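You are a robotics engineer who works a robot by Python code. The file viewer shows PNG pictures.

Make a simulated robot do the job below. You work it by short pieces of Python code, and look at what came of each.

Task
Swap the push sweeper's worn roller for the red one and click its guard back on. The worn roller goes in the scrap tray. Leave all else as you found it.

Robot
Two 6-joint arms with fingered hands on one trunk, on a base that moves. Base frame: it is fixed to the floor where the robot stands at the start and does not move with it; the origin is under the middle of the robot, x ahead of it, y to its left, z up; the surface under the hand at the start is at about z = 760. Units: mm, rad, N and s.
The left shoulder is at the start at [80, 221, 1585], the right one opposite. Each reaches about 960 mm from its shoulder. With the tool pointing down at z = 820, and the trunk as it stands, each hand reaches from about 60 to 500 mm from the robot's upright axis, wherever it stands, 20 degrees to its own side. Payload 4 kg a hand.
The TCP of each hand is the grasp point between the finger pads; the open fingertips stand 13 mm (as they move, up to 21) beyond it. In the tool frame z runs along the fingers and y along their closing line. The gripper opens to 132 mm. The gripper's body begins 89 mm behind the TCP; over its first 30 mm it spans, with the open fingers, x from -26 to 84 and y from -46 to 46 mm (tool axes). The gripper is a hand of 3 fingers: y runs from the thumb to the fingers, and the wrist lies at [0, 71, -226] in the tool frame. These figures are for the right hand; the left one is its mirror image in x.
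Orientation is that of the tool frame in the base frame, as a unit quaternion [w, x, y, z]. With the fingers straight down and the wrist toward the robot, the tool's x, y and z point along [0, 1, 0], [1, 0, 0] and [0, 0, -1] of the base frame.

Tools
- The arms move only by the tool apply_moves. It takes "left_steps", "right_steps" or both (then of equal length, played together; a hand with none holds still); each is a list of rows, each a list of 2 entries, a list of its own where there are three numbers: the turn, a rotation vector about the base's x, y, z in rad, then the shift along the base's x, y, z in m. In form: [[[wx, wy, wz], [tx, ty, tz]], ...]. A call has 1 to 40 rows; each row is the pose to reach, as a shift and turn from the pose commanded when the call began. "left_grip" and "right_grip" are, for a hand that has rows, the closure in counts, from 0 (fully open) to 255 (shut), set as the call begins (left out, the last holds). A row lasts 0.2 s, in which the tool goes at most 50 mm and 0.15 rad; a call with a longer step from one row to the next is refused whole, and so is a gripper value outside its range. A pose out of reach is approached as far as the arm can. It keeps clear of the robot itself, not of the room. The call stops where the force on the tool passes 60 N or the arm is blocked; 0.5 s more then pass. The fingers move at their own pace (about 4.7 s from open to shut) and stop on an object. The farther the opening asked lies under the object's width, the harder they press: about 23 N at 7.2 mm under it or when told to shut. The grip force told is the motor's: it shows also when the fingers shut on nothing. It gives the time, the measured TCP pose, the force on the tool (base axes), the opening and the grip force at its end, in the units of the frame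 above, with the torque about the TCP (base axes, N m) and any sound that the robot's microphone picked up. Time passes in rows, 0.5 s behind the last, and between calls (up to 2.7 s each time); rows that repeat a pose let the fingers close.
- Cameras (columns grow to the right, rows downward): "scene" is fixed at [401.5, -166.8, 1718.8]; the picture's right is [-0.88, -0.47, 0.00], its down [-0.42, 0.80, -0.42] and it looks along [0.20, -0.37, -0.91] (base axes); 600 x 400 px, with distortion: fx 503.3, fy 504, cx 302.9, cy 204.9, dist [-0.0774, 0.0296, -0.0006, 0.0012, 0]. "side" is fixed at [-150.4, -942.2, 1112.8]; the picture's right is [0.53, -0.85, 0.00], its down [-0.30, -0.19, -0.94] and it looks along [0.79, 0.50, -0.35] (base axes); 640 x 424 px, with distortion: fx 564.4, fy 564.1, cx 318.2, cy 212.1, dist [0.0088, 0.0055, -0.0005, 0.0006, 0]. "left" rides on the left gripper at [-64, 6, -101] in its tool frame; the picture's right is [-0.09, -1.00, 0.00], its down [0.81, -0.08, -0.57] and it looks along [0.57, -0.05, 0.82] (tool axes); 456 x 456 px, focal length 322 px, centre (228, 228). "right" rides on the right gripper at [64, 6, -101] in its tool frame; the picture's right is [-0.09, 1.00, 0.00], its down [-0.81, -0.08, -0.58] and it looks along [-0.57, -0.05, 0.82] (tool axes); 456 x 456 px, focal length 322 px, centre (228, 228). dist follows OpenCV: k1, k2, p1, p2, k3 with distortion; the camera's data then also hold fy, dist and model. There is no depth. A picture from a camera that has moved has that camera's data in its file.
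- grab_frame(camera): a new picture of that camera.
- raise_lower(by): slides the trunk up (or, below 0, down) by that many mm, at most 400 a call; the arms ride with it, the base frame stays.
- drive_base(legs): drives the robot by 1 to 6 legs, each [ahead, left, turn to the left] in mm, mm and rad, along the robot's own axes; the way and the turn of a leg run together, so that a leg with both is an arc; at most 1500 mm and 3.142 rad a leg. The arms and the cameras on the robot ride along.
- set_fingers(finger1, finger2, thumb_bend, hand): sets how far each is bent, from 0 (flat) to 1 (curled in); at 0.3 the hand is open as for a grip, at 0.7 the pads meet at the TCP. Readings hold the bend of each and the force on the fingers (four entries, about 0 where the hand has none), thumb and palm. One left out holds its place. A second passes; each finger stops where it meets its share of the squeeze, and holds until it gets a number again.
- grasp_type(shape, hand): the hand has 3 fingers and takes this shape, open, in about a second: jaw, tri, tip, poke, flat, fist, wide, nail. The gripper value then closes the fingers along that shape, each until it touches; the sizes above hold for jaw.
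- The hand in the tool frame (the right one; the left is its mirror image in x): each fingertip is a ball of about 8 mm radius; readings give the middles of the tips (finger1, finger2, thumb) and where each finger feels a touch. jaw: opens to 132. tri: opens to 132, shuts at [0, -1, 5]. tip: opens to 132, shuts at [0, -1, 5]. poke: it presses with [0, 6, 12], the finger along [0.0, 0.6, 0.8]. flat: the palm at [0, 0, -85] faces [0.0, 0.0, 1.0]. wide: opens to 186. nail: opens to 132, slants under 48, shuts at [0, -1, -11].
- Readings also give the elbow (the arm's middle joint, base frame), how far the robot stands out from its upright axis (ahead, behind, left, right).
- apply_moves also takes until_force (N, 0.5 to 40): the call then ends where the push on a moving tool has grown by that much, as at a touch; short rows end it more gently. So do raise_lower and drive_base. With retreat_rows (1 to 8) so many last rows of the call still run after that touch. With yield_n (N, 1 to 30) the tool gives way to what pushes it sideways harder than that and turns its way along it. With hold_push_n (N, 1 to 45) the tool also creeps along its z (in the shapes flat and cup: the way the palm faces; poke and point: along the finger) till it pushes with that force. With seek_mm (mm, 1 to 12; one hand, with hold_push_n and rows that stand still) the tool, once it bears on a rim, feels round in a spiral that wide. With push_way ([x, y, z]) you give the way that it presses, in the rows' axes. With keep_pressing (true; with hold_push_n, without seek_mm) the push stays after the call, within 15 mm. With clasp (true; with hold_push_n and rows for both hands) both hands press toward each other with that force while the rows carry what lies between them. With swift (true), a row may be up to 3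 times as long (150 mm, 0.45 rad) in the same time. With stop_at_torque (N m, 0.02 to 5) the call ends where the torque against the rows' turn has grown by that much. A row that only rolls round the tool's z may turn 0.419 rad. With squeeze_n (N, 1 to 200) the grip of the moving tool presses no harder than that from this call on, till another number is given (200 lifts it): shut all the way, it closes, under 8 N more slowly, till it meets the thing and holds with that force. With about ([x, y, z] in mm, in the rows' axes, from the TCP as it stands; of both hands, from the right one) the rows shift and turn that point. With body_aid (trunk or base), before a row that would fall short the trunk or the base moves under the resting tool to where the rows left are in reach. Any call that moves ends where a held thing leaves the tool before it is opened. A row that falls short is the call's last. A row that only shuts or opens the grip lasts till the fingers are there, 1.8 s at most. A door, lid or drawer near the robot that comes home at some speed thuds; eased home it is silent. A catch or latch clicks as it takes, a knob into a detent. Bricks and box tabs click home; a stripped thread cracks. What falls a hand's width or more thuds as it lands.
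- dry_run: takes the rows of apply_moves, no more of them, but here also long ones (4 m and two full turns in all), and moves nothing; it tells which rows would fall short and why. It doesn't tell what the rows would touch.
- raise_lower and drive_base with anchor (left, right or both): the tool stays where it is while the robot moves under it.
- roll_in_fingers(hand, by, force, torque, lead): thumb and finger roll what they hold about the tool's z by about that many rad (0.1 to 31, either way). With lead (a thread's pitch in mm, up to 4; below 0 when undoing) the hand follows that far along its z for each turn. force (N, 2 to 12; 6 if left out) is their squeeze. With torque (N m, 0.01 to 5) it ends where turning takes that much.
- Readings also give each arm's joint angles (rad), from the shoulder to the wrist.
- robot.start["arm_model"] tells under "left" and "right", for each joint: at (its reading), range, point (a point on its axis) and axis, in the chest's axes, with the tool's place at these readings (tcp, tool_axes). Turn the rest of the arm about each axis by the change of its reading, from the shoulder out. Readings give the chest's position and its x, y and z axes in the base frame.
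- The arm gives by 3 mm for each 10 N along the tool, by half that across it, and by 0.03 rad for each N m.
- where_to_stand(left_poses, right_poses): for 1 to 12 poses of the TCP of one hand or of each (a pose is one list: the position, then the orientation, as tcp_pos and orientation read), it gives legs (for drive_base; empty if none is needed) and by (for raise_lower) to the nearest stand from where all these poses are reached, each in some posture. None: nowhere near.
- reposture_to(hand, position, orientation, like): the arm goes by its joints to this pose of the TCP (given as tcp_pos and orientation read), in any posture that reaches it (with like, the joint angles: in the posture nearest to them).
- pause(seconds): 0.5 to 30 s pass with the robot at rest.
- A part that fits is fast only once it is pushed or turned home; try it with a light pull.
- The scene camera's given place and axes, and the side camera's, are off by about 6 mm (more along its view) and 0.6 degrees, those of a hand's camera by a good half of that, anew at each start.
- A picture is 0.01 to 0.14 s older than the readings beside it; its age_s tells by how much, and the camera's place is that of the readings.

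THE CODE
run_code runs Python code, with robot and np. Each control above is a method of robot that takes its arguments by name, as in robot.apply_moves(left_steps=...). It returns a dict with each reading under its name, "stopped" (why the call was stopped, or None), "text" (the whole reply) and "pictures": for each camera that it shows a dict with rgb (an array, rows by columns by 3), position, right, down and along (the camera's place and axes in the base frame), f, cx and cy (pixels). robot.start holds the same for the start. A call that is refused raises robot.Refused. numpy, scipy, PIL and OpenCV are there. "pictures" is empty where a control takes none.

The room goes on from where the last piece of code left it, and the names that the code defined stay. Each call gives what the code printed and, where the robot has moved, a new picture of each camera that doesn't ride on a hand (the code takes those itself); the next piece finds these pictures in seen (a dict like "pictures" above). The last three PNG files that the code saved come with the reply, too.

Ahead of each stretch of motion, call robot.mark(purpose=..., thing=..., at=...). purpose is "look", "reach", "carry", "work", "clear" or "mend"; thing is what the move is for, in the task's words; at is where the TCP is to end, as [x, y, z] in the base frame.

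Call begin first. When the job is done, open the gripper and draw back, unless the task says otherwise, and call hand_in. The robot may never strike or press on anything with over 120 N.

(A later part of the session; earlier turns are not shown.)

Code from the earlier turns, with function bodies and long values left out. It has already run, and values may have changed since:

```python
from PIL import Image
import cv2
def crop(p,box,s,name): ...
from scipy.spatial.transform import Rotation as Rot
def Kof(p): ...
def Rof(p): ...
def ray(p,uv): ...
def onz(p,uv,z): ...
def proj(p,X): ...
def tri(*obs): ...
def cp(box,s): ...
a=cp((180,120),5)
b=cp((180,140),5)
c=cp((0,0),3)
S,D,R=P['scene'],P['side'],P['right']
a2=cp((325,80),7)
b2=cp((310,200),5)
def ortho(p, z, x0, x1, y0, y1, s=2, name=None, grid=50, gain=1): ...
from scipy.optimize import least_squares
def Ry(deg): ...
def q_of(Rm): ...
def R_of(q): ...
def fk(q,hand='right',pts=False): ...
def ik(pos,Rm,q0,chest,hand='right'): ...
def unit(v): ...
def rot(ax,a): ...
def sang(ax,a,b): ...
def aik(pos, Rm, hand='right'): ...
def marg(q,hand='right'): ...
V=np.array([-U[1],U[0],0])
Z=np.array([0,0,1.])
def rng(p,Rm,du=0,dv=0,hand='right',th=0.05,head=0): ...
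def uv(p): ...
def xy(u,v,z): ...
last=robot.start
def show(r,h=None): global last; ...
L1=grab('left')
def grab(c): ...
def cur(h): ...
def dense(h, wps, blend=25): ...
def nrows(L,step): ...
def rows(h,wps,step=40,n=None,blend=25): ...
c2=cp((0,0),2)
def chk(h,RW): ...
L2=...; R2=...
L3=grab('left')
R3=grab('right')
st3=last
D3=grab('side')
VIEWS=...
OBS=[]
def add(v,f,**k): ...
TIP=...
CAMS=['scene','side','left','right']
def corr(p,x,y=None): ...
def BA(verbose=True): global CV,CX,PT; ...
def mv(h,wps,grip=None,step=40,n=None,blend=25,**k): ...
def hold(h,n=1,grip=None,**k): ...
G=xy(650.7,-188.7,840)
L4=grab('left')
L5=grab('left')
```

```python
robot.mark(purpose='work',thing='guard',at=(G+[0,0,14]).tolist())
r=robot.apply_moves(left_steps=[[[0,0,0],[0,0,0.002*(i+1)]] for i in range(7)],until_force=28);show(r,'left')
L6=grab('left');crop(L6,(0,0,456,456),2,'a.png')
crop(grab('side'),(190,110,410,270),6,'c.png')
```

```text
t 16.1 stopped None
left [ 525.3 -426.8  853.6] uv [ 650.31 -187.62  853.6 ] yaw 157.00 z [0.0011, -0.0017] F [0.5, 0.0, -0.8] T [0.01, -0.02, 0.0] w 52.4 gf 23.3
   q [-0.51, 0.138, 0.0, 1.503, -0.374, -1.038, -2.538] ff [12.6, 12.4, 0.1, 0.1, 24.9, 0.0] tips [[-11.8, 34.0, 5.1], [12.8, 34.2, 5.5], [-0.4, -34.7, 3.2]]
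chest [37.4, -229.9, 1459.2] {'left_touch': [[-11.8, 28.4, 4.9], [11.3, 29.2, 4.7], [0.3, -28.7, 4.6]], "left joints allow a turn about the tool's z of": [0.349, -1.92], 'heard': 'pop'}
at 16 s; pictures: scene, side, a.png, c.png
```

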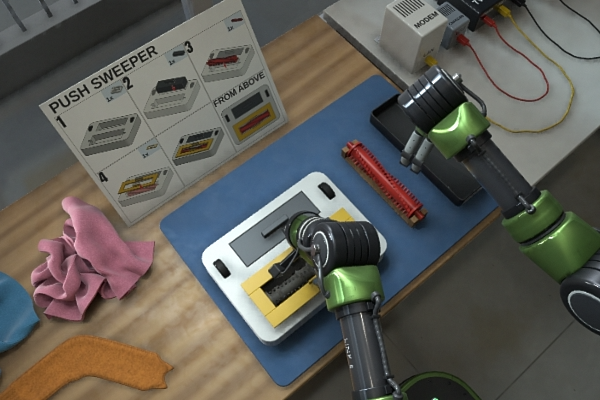

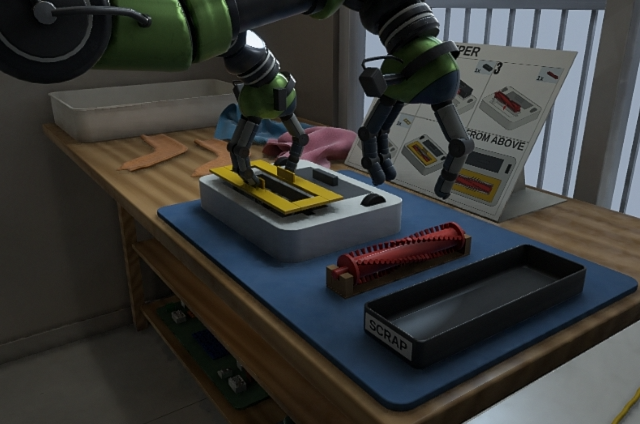

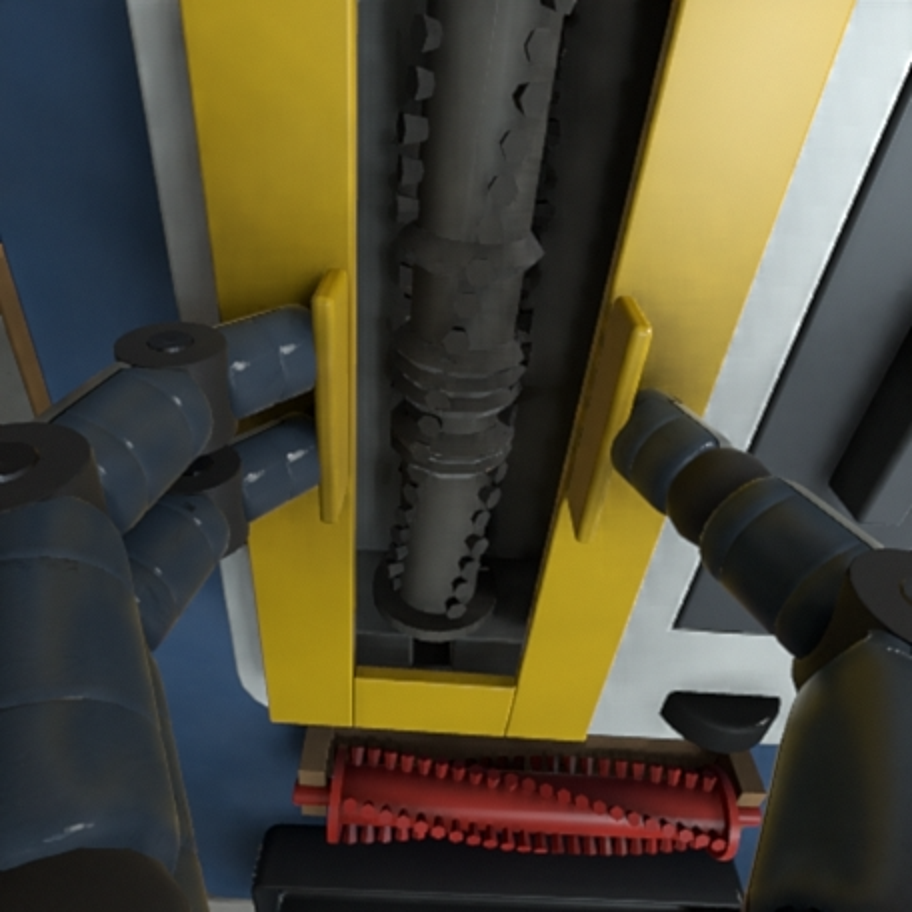

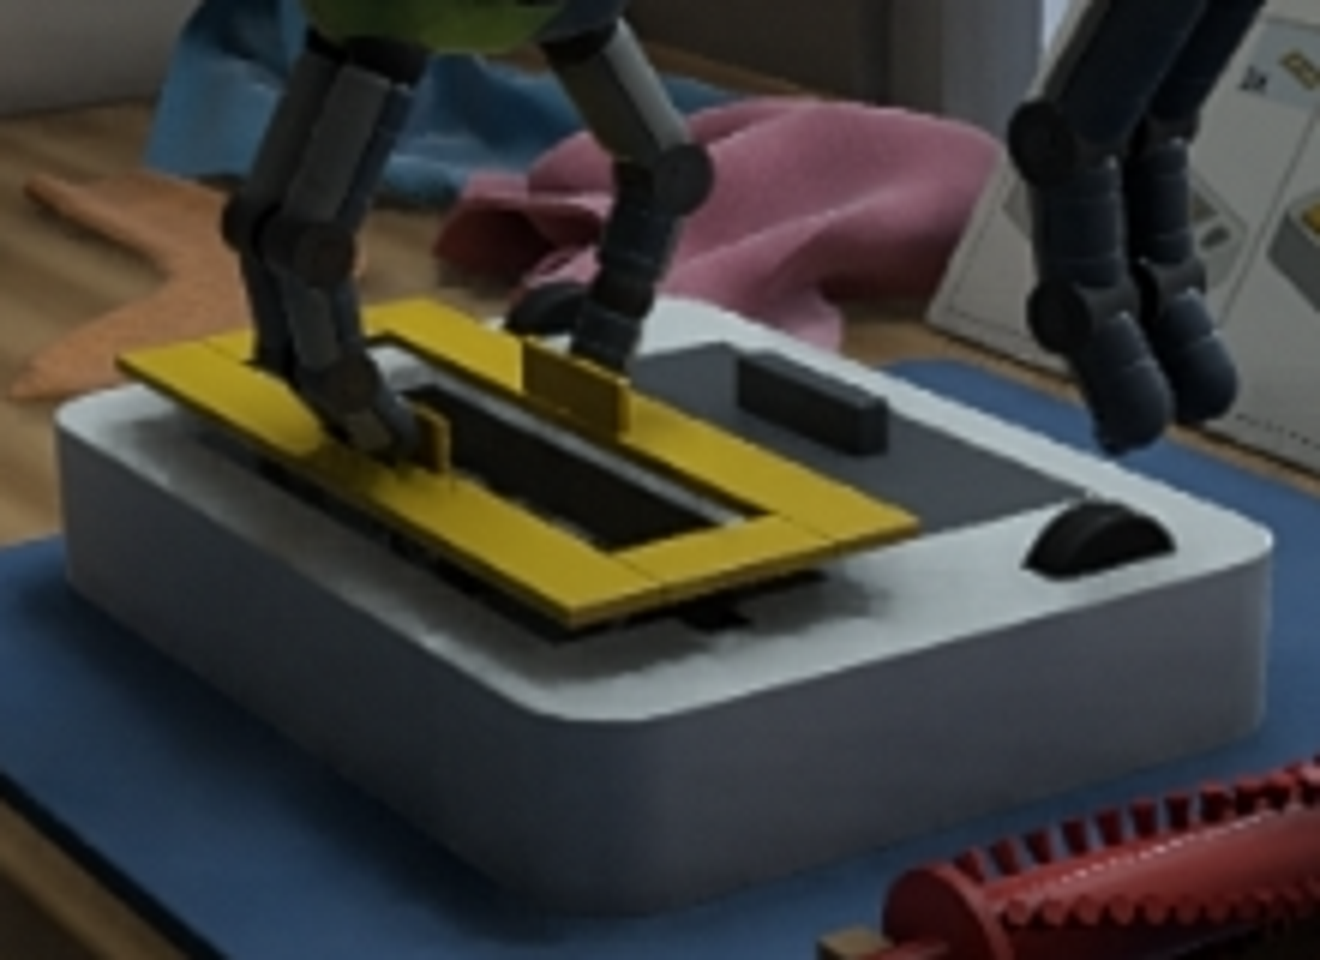

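```python
def meas(h): return np.array(last[h+'_tcp_pos'],float),R_of(last[h+'_orientation'])
CMD={'left':(xy(650.3,-187.7,853.5),Ry(157)),'right':(xy(670.5,-478.8,916),meas('right')[1])}
def cur(h): return CMD[h]
def grab(c):
    p=robot.grab_frame(camera=c)['pictures'][c]
    if c in('left','right'): p['tcp']=meas(c);p['cmd']=CMD[c]
    return p
def commit(h,RW):
    p0,Q0=CMD[h];CMD[h]=(p0+np.array(RW[-1][1])*1000,Rot.from_rotvec(RW[-1][0]).as_matrix()@Q0)
def play(L=None,Rr=None,**k):
    kw={}
    if L: kw['left_steps']=L
    if Rr: kw['right_steps']=Rr
    r=robot.apply_moves(**kw,**k);show(r,None if (L and Rr) else ('left' if L else 'right'))
    for h,W in(('left',L),('right',Rr)):
        if W:
            if r['stopped']: CMD[h]=meas(h)
            else: commit(h,W)
            print(h,'cmd',uv(CMD[h][0]))
    return r
def mv(h,wps,grip=None,step=40,n=None,blend=25,**k):
    RW=rows(h,wps,step,n,blend)
    if grip is not None: k[h+'_grip']=int(grip)
    return play(L=RW,**k) if h=='left' else play(Rr=RW,**k)
LS=rows('left',[(xy(650.3,-187.7,890),Ry(157)),(xy(640,95,900),Ry(187))],n=13)
RS=rows('right',[(xy(651,-255,915),Ry(157))],n=13)
print(chk('left',LS),chk('right',RS))
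d=robot.dry_run(left_steps=LS,right_steps=RS)['text'];print(d)
if 'every row' in d:
    robot.mark(purpose='carry',thing='guard',at=xy(640,95,900).tolist())
    play(LS,RS,right_grip=160)
    R4=grab('right');L7=grab('left');S4=grab('scene');D4=grab('side');st4=last
    crop(R4,(0,0,456,456),3,'a.png');crop(L7,(0,0,456,456),2,'b.png');crop(D4,(190,110,410,270),6,'c.png')
```

```text
[(0.45, 149), (0.43, 161), (0.42, 174), (0.42, 184), (0.41, 193), (0.4, 200), (0.39, 206), (0.38, 210), (0.36, 214), (0.35, 216), (0.33, 216), (0.32, 216), (0.32, 215)] [(0.41, 169), (0.44, 174), (0.48, 180), (0.53, 186), (0.57, 191), (0.61, 195), (0.65, 198), (0.62, 200), (0.54, 201), (0.46, 201), (0.37, 200), (0.31, 199), (0.28, 198)]
every row is in reach
left fingertips at the last pose, as now bent (base frame): [[592.0, -156.0, 895.0], [594.0, -179.0, 895.0], [662.0, -159.0, 897.0]]
right fingertips at the last pose, as now bent (base frame): [[459.0, -485.0, 909.0], [468.0, -463.0, 909.0], [535.0, -505.0, 910.0]]
t 20.1 stopped None
left [ 625.9 -162.3  899.1] uv [639.56  95.16 899.1 ] yaw -173.11 z [0.0018, -0.007] F [0.2, 0.1, -1.0] T [-0.02, 0.0, 0.0] w 52.3 gf 22.8
   q [0.096, -0.007, 0.0, 1.808, -0.291, -1.159, -2.683] ff [12.4, 12.2, 0.0, 0.0, 24.6, 0.1] tips [[-11.8, 34.0, 5.1], [12.8, 34.2, 5.5], [-0.4, -34.7, 3.2]]
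right [ 498.4 -489.7  913.3] uv [ 650.12 -256.03  913.3 ] yaw 156.75 z [0.0061, -0.0056] F [0.1, -0.3, 0.6] T [0.02, 0.03, 0.0] w 50.2 gf 0.1
   q [-0.407, 0.084, 0.0, 1.742, -0.283, -1.175, -2.714] ff [0.0, 0.1, 0.0, 0.1, 0.1, 0.0] tips [[13.1, 33.3, 5.1], [-12.4, 32.9, 5.3], [0.4, -33.7, 4.0]]
chest [37.8, -227.3, 1460.0] {'left_touch': [[-12.0, 29.0, 5.4], [10.9, 29.3, 5.4], [-0.1, -29.3, 3.7]], "left joints allow a turn about the tool's z of": [0.175, -1.396], "right joints allow a turn about the tool's z of": [1.571, -0.175]}
left cmd [640.  95. 900.]
right cmd [ 651. -255.  915.]
at 20 s; pictures: scene, side, a.png, b.png, c.png
```

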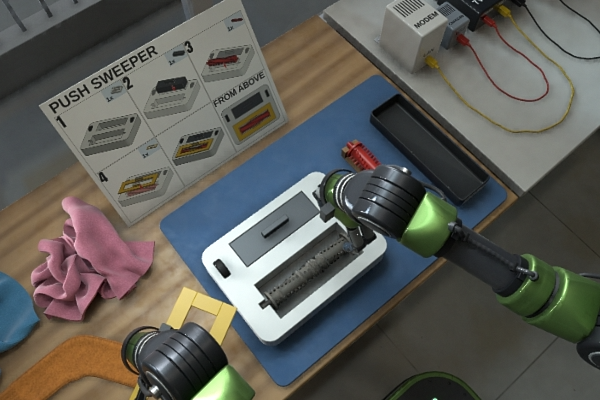

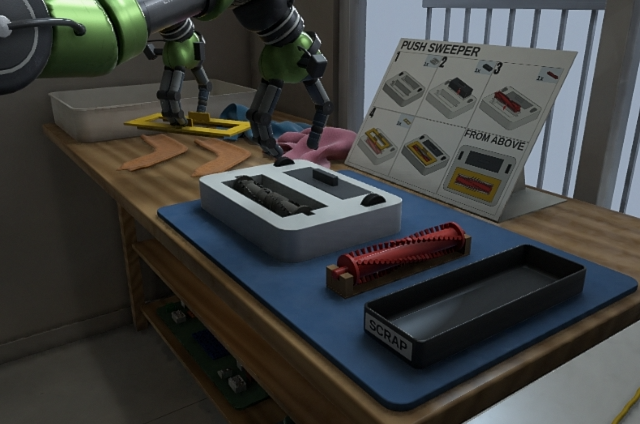

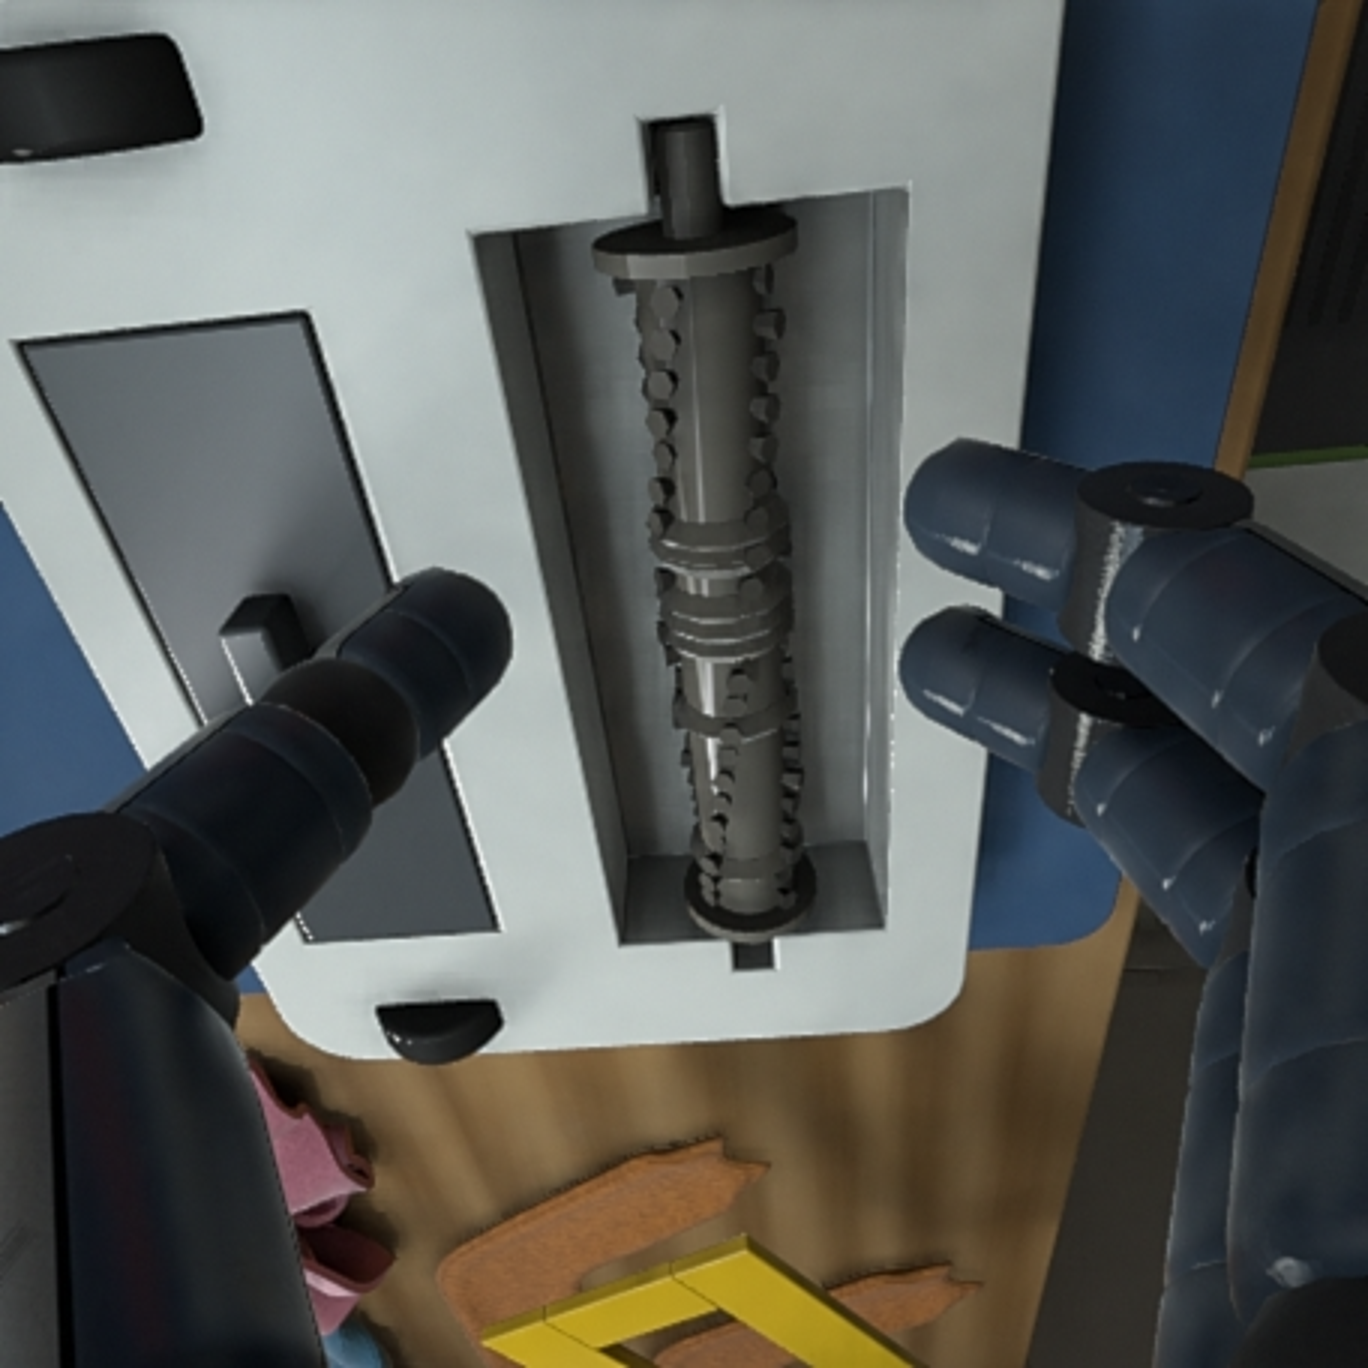

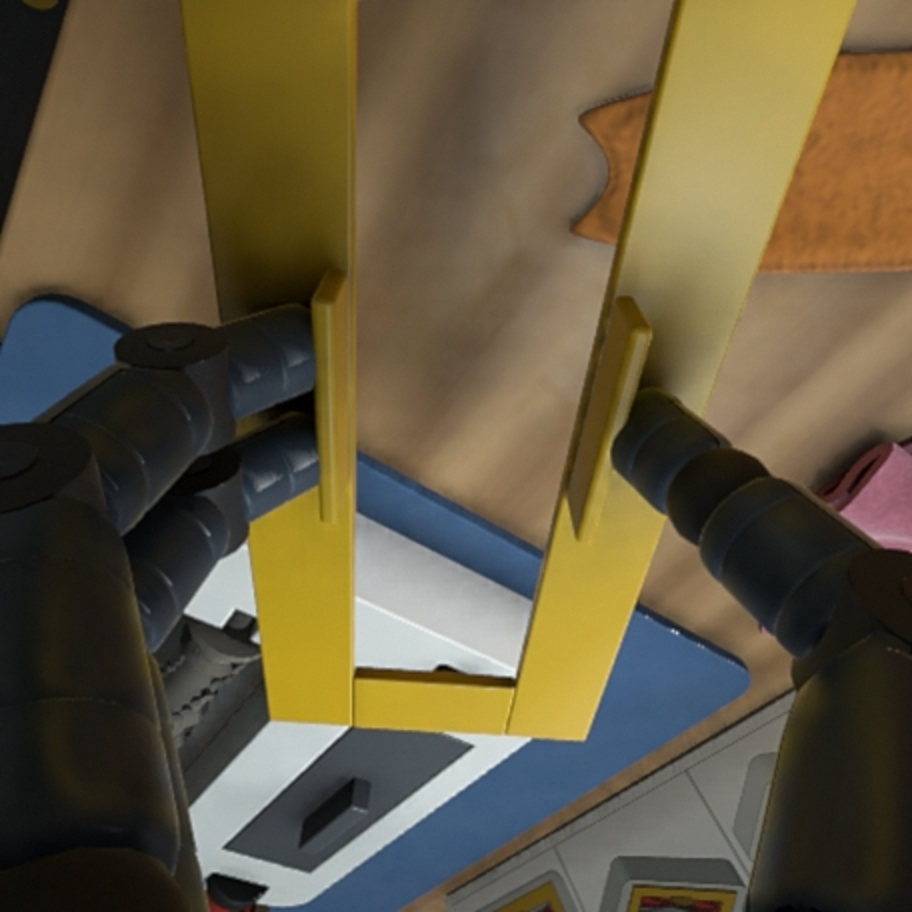

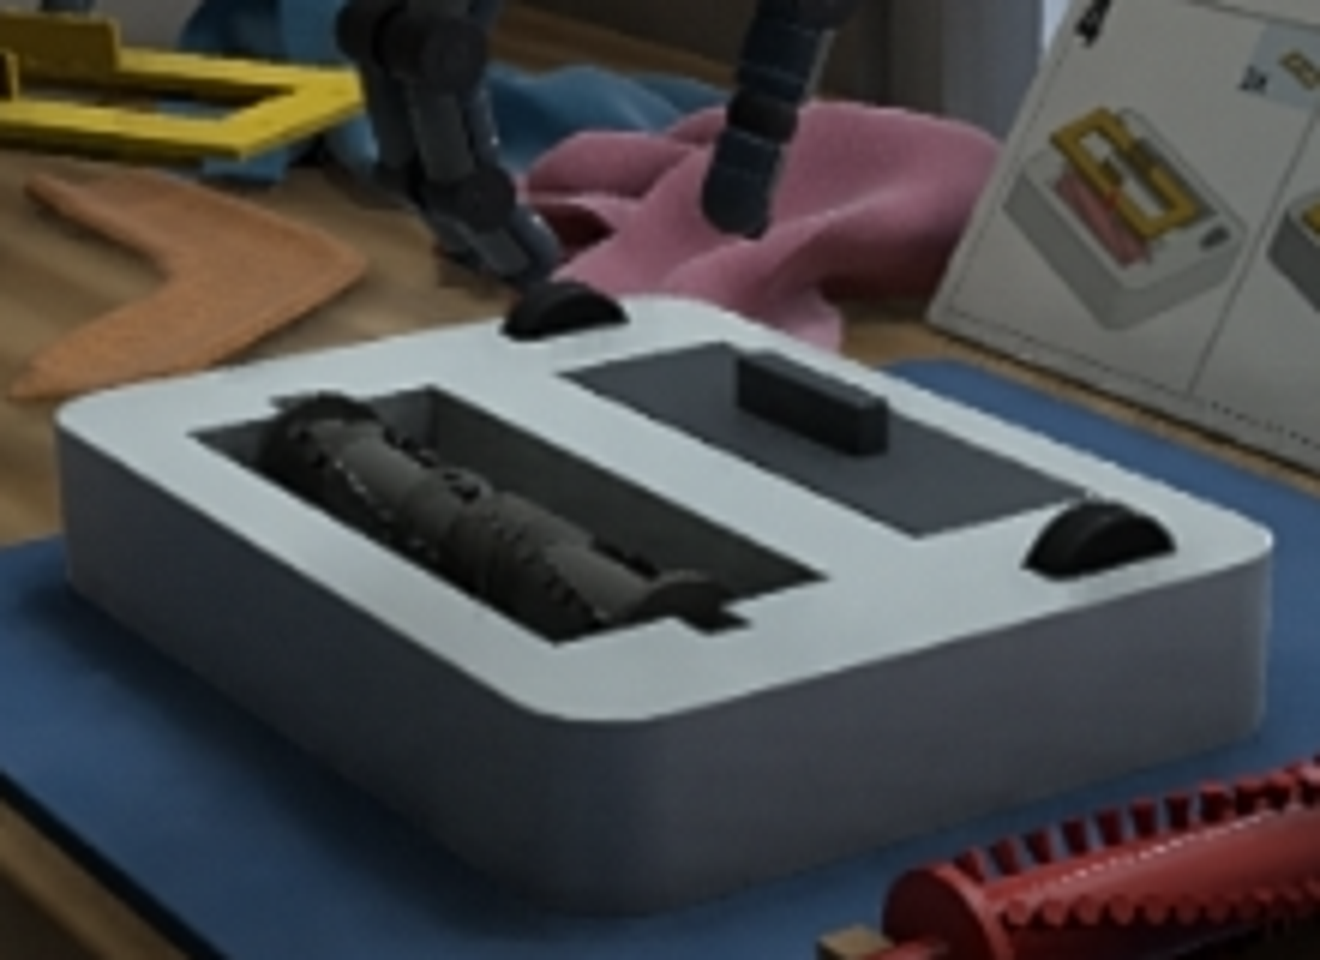

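```python
crop(S4,(195,165,395,350),7,'a.png')
VIEWS.update(R4=(R4,'right'),D4=(D4,'side'),L7=(L7,'left'))
d6=cp((190,110),6)
add('R4',c,wFR=(470,233),wNR=(909,186),wFL=(618,946),wNL=(886,929),sFR=(639,118),sNR=(720,110),sFL=(733,970),sNL=(776,968),b2NR=(309,309),b2FR=(13,341),b2NL=(501,932),b2FL=(304,943))
add('D4',d6,wFR=(830,577),wNR=(555,646),wFL=(432,385),wNL=(187,434),sFR=(752,623),sNR=(703,636),sNL=(271,400),b2NR=(918,537),b2NL=(558,374),b2FL=(726,342))
add('L7',c2,b2NR=(223,848),b2FR=(326,872),b2FL=(474,746))
BA()
cam=CV['R4']
for z in (805,808,811):
    print(z,[uv(onz(cam,c(*p),z)).round(1).tolist() for p in [(593,255),(797,232),(685,885),(817,878),(660,125),(715,120),(637,300),(762,295)]])
```

```text
scene [ 0.15 -2.56 -3.13] [-0.23  0.06  0.04]
side [ 1.4   5.62 -0.29] [-0.18 -0.17  0.03]
left [-1.45  0.52 -1.53] [ 0.23 -0.1   0.2 ]
right [-2.96  4.14  0.75] [ 0.49 -0.04  0.27]
[('S', 0.5), ('D', 1.4), ('R', 0.9), ('L1', 1.1), ('L2', 1.0), ('L3', 0.6), ('R2', 1.0), ('R3', 0.1), ('R4', 0.6), ('D4', 0.6), ('L7', 3.4)]
{'S': [0.0, -0.0, 0.1], 'D': [-0.0, 0.1, -0.0], 'R': [0.0, -0.2, 0.2], 'L1': [0.1, 0.0, 0.1], 'L2': [-0.7, -0.4, -0.2], 'L3': [0.4, 0.6, -0.2], 'R2': [0.4, -0.2, 0.3], 'R3': [-0.3, 0.1, -0.3], 'R4': [0.1, 0.2, -0.1], 'D4': [0.0, -0.2, -0.0], 'L7': [-0.1, -0.1, 0.1]}
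b2FL [ 784.73 -100.86  819.55]
b2FR [ 789.01 -277.61  815.27]
b2NL [724.91 -99.83 819.59]
b2NR [ 725.1  -278.53  818.97]
binFL [786.98 -99.38 819.71]
binFR [ 785.02 -278.84  821.9 ]
binNL [726.95 -99.72 820.13]
binNR [ 725.91 -278.32  820.43]
inFL [674.76 -92.67 824.83]
inFR [ 674.26 -284.91  824.97]
inNL [627.95 -92.49 825.46]
inNR [ 627.66 -285.1   824.57]
outFL [701.23 -66.98 824.25]
outFR [ 700.38 -310.25  824.13]
outNL [601.05 -67.46 824.41]
outNR [ 601.25 -310.07  824.14]
sFR [ 656.9  -304.06  818.99]
sNL [643.81 -75.6  819.55]
sNR [ 642.64 -303.83  818.71]
stFL [ 814.49 -414.23  798.28]
stFR [ 815.25 -454.31  797.77]
stNL [ 595.35 -414.86  796.83]
stNR [ 596.1  -455.07  797.22]
tFL [ 678.1  -164.07  838.56]
tFR [ 678.46 -214.17  837.52]
tNL [ 624.21 -163.57  839.07]
tNR [ 624.39 -213.18  839.05]
wFL [690.88 -88.63 818.52]
wFR [ 690.71 -288.79  819.11]
wNL [610.4  -89.66 819.12]
wNR [ 609.48 -288.6   818.89]
805 [[670.1, -280.3, 805.0], [628.8, -280.5, 805.0], [669.6, -99.0, 805.0], [629.1, -98.2, 805.0], [653.9, -301.6, 805.0], [643.5, -301.4, 805.0], [662.3, -270.8, 805.0], [636.4, -269.2, 805.0]]
808 [[669.7, -280.8, 808.0], [629.0, -281.0, 808.0], [669.3, -102.1, 808.0], [629.4, -101.3, 808.0], [653.8, -301.9, 808.0], [643.5, -301.6, 808.0], [662.1, -271.5, 808.0], [636.6, -269.9, 808.0]]
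811 [[669.4, -281.3, 811.0], [629.3, -281.5, 811.0], [669.0, -105.2, 811.0], [629.6, -104.4, 811.0], [653.7, -302.1, 811.0], [643.6, -301.9, 811.0], [661.8, -272.1, 811.0], [636.7, -270.6, 811.0]]
at 20 s; pictures: a.png
```

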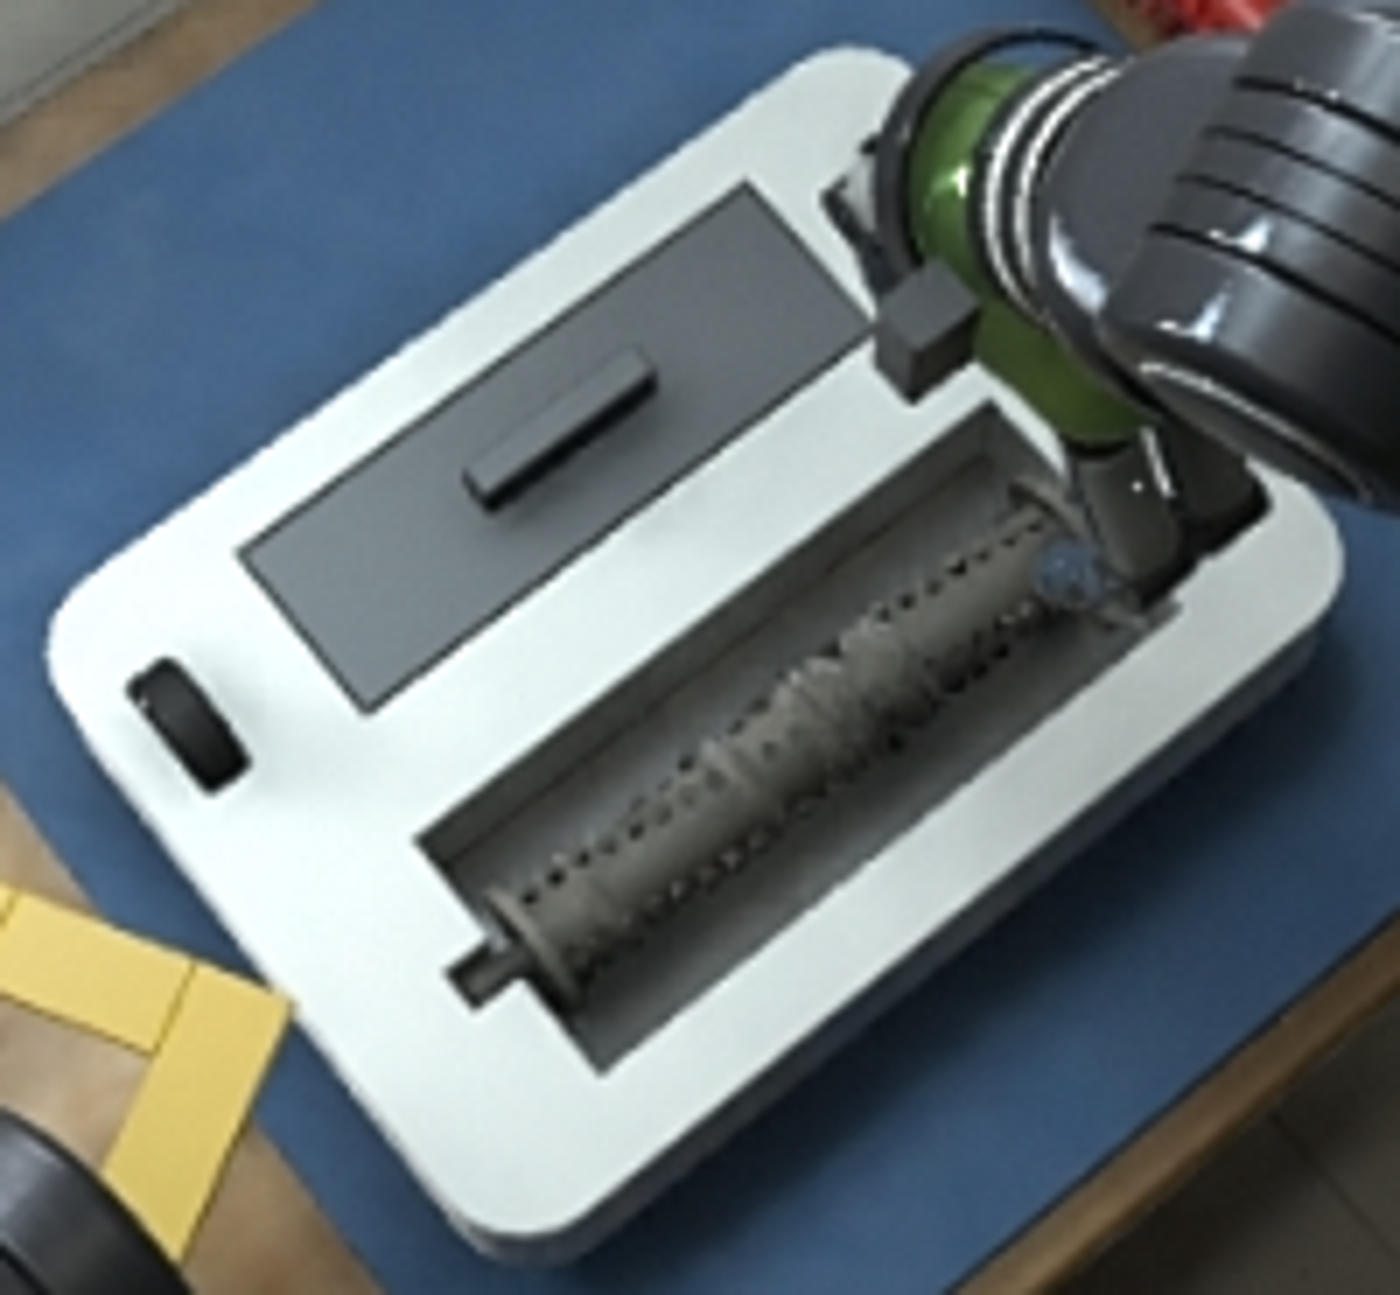

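```python
OBS[:]=[o for o in OBS if not(o[0]=='L7' and o[1]=='b2FR')]
VIEWS.update(S4=(S4,'scene'));s7=cp((195,165),7)
add('S4',s7,wFL=(412,838),wNL=(605,1079),wFR=(995,397),sFL=(442,975),sNL=(476,1012),b2FL=(233,554),b2NL=(367,718),b2FR=(748,178))
BA(False)
for n in PT:
    if n[0] in 'wsbo':print(n,uv(PT[n]))
def C(p,name): return corr(p,CX[name])
def toolcam(p,name):
    q=C(p,name);p0,Q=p['tcp'];q.update(position=Q.T@(q['position']-p0),right=Q.T@q['right'],down=Q.T@q['down'],along=Q.T@q['along']);return q
def onx(p,px,x):
    o,v=ray(p,px);return o+v*(x-o[0])/v[0]
tc=toolcam(R4,'right');print(tc['position'])
print('w50',st4['right_fingertips'])
print('tip1',onx(tc,c(970,508),13),'DIP hub',onx(tc,c(1163,490),13+9),'tip2',onx(tc,c(957,663),-12),'DIP2',onx(tc,c(1125,682),-12+9))
print('thumb tip',onx(tc,c(450,632),0),'thumb DIP',onx(tc,c(335,737),0),'PIP hub',onx(tc,c(10,890),11))
tc3=toolcam(R3,'right');print('w61 tip1',onx(tc3,c(1016,505),12),'DIP',onx(tc3,c(1213,487),21),'thumb',onx(tc3,c(405,635),0),onx(tc3,c(298,742),0))
tc0=toolcam(R,'right');print('w132 tip1',onx(tc0,c(1325,470),12),'thumb',onx(tc0,c(135,662),0),onx(tc0,c(105,765),0))
crop(D4,(235,60,345,170),12,'c.png')
crop(D3,(345,80,490,205),9,'b.png')
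```

```text
scene [-0.87 -1.37 -0.56] [-0.15  0.11  0.  ]
side [1.84 4.99 0.05] [-0.16 -0.21  0.02]
left [-1.41  0.25 -1.86] [ 0.09 -0.07  0.13]
right [-3.06  3.49  0.16] [0.25 0.03 0.37]
[('S', 0.6), ('D', 1.5), ('R', 0.8), ('L1', 1.1), ('L2', 1.0), ('L3', 0.6), ('R2', 0.9), ('R3', 0.2), ('R4', 0.2), ('D4', 0.7), ('L7', 0.6), ('S4', 0.7)]
{'S': [-0.0, 0.1, 0.1], 'D': [0.0, 0.1, -0.0], 'R': [0.1, -0.3, 0.2], 'L1': [0.2, 0.1, 0.1], 'L2': [-0.7, -0.3, -0.3], 'L3': [0.3, 0.4, -0.2], 'R2': [0.2, -0.2, 0.2], 'R3': [-0.3, 0.2, -0.3], 'R4': [0.0, 0.1, -0.0], 'D4': [-0.0, -0.1, -0.0], 'L7': [-0.1, 0.1, 0.2], 'S4': [0.1, -0.1, -0.1]}
b2FL [ 785.05 -100.38  820.29]
b2FR [ 784.02 -279.21  821.47]
b2NL [724.87 -99.73 820.43]
b2NR [ 724.81 -278.76  819.87]
binFL [786.54 -99.64 821.05]
binFR [ 784.73 -278.58  822.99]
binNL [ 726.69 -100.    821.43]
binNR [ 725.87 -278.1   821.43]
outFL [701.   -67.36 825.58]
outFR [ 700.47 -310.04  825.13]
outNL [601.07 -67.87 825.69]
outNR [ 601.52 -309.92  825.07]
sFL [657.09 -73.36 818.77]
sFR [ 656.55 -304.24  820.06]
sNL [643.79 -74.43 819.92]
sNR [ 642.34 -304.    819.76]
stFL [ 814.53 -413.91  799.44]
stFR [ 815.35 -453.95  798.73]
stNL [ 595.66 -414.79  797.94]
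stNR [ 596.61 -454.59  798.  ]
wFL [690.75 -89.05 819.86]
wFR [ 690.08 -289.19  820.55]
wNL [610.08 -89.21 819.91]
wNR [ 609.3  -288.77  819.9 ]
[  62.32    2.6  -102.44]
w50 [[13.1, 33.3, 5.1], [-12.4, 32.9, 5.3], [0.4, -33.7, 4.0]]
tip1 [13.   30.95 -0.55] DIP hub [ 22.    43.46 -19.05] tip2 [-12.    32.29   4.79] DIP2 [ -3.    45.64 -14.57]
thumb tip [  0.   -33.44   3.95] thumb DIP [  0.   -42.37 -16.92] PIP hub [ 11.   -55.61 -48.89]
w61 tip1 [12.   37.16  2.41] DIP [ 21.    49.68 -16.11] thumb [  0.   -39.84   5.06] [  0.   -46.95 -16.65]
w132 tip1 [12.   71.78  2.19] thumb [  0.   -74.41   1.99] [  0.   -67.46 -19.65]
at 20 s; pictures: c.png, b.png
```

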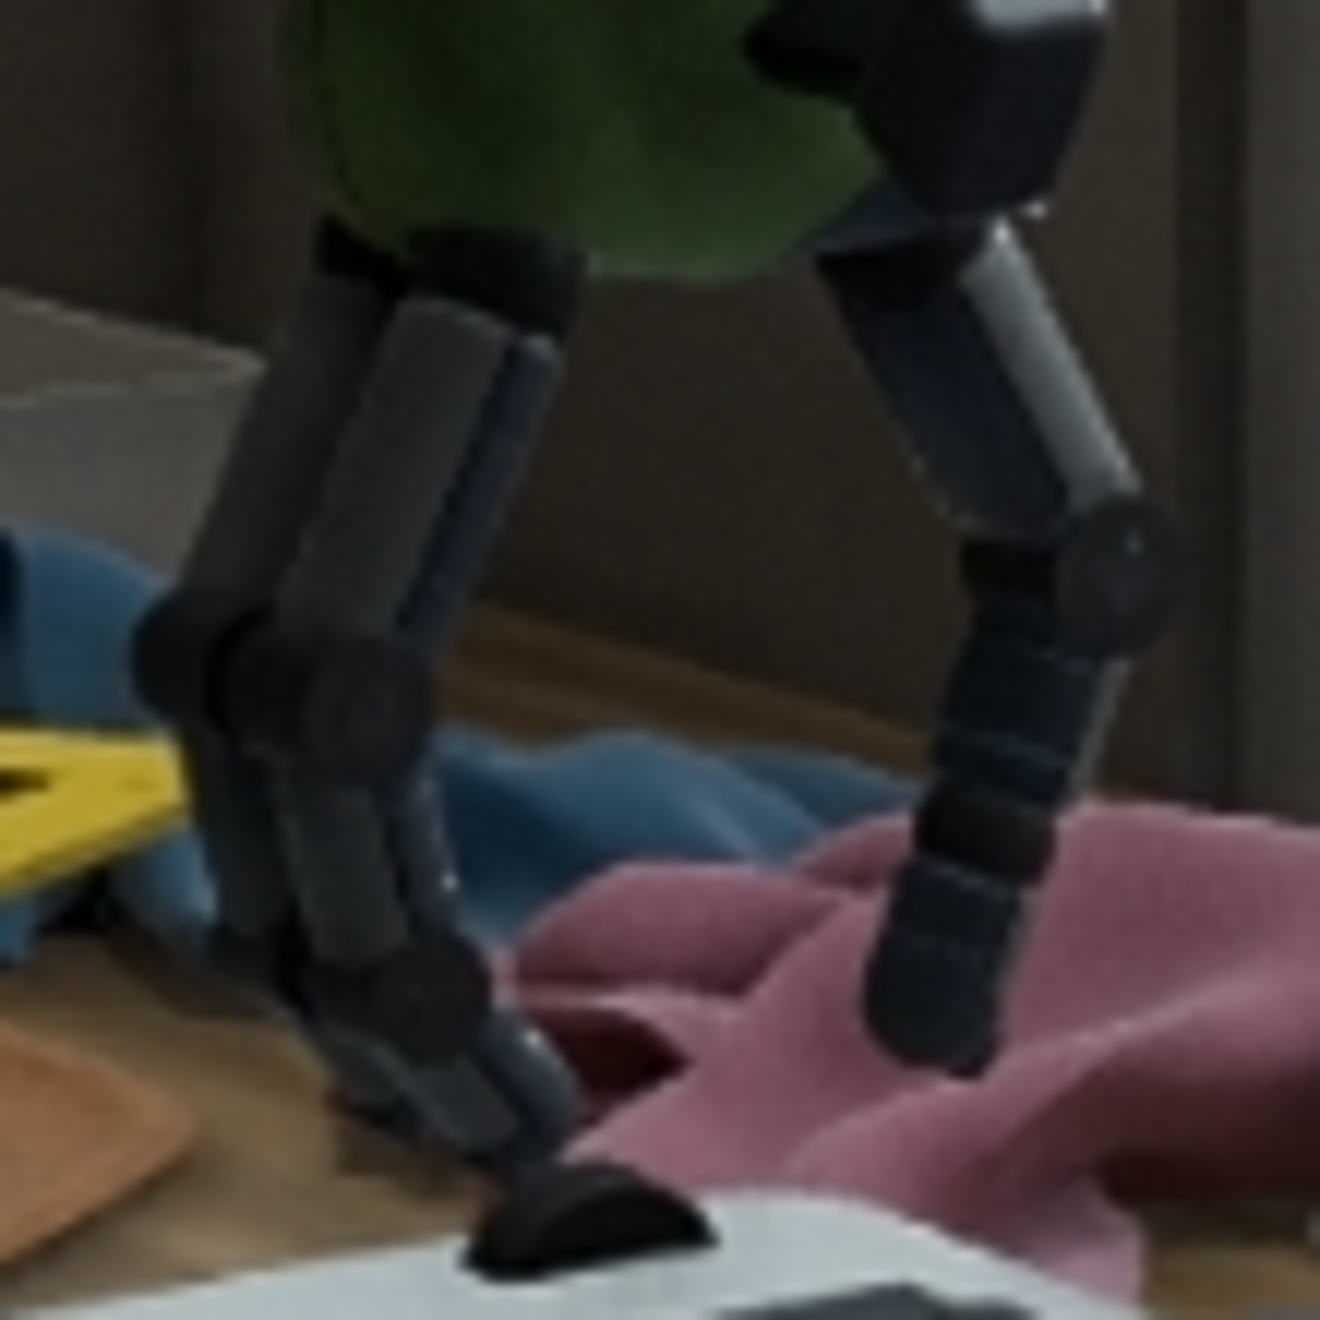

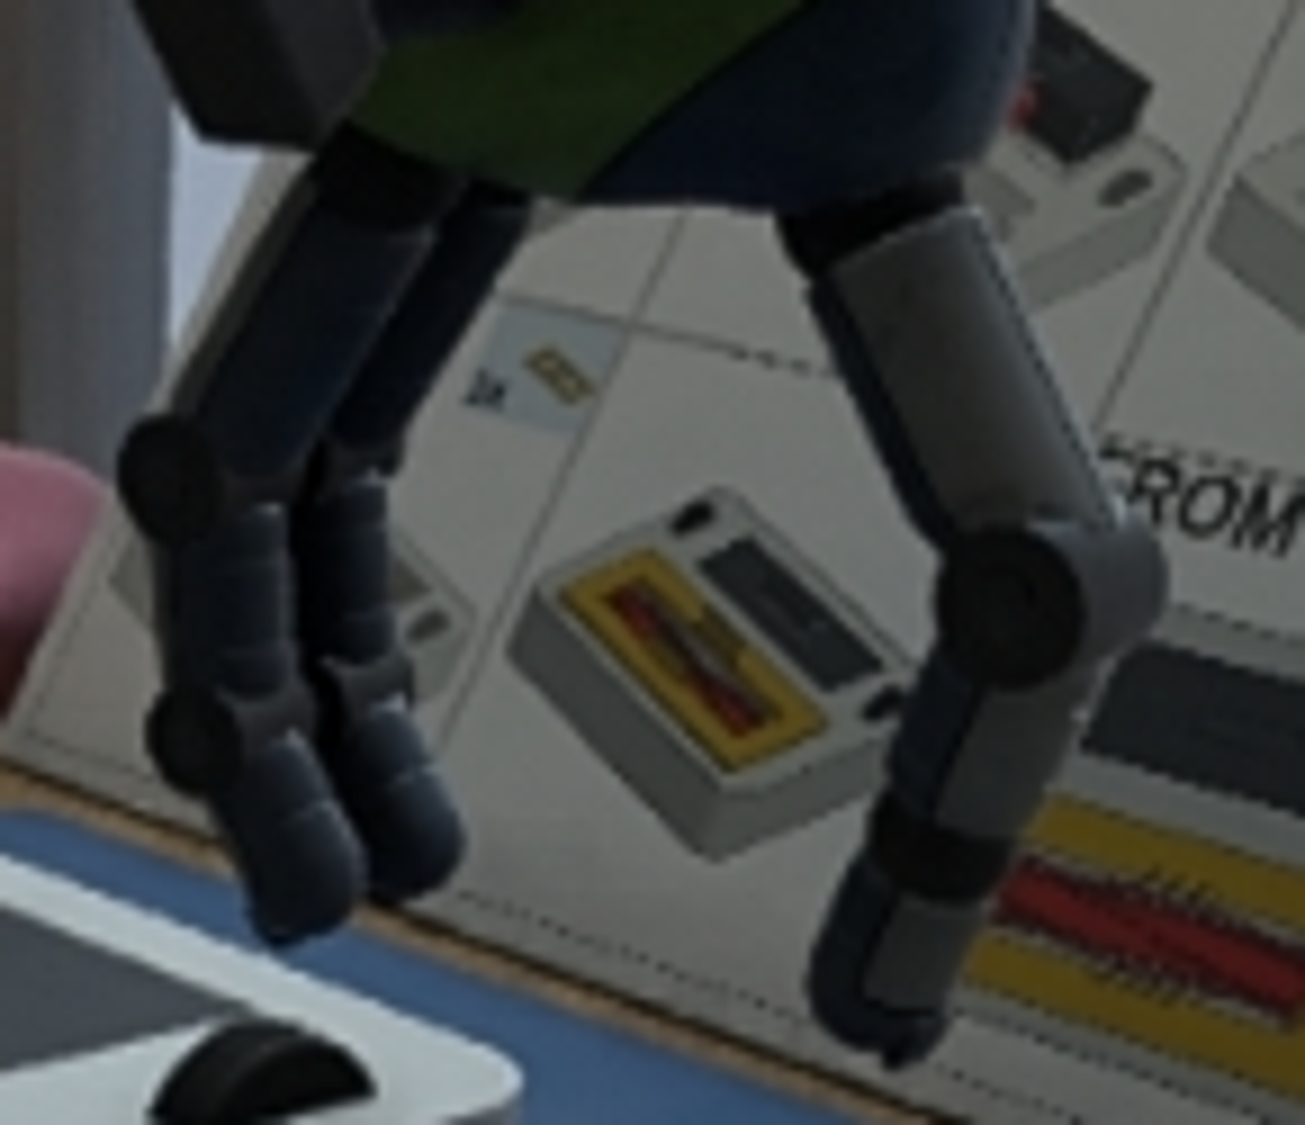

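```python
def intool(cam,pose):
    q=dict(cam);p0,Q=pose;q.update(position=Q.T@(q['position']-p0),right=Q.T@q['right'],down=Q.T@q['down'],along=Q.T@q['along']);return q
t3=intool(C(D3,'side'),R3['tcp']);e=cp((345,80),9)
print('w61 PIP',onx(t3,e(167,480),22),'DIP',onx(t3,e(192,738),21),'tip',onx(t3,e(303,875),12),'thPIP',onx(t3,e(1008,607),11),'thtip',onx(t3,e(878,985),0))
t4=intool(C(D4,'side'),R4['tcp']);e=cp((235,60),12)
print('w50 PIP',onx(t4,e(367,718),23),'DIP',onx(t4,e(432,998),22),'thPIP',onx(t4,e(1122,578),11),'thtip',onx(t4,e(932,1000),0))
# roller axis height from flange outlines
def circ(cen,ax,r,n=40):
    e1=unit(np.cross(ax,Z));e2=np.cross(ax,e1);t=np.linspace(0,2*np.pi,n,endpoint=False)
    return cen+r*(np.outer(np.cos(t),e1)+np.outer(np.sin(t),e2))
def overlay(cam,pts,box,s,name,gain=1):
    im=np.array(Image.fromarray(cam['rgb']).crop(box).resize(((box[2]-box[0])*s,(box[3]-box[1])*s),Image.BICUBIC))
    im=np.clip(im*float(gain),0,255).astype(np.uint8)
    for u_,v_ in proj(cam,pts): cv2.circle(im,(int(round((u_-box[0]+.5)*s-.5)),int(round((v_-box[1]+.5)*s-.5))),1,(0,255,0),-1)
    Image.fromarray(im).save(name)
def rollerpts(cen,ax):
    return np.vstack([circ(cen+ax*s_,ax,r_,n_) for s_,r_,n_ in[(-95,20,40),(-91,20,40),(95,20,40),(91,20,40),(-113,5.5,16),(113,5.5,16),(0,16,30),(-60,13,30)]])
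overlay(CV['R4'],rollerpts(xy(649.7,-188.8,802.5),V),(150,20,320,340),5,'a.png',1.5)
overlay(CV['D4'],rollerpts(xy(649.7,-188.8,802.5),V),(210,160,340,230),11,'b.png',1.8)
```

```text
w61 PIP [ 22.    54.4  -46.86] DIP [ 21.    49.86 -13.33] tip [12.   37.83  4.86] thPIP [ 11.   -59.43 -47.9 ] thtip [  0.   -40.68   5.14]
w50 PIP [ 23.    55.69 -46.11] DIP [ 22.    48.37 -13.32] thPIP [ 11.   -54.75 -47.5 ] thtip [  0.   -33.87   3.36]
at 20 s; pictures: a.png, b.png
```

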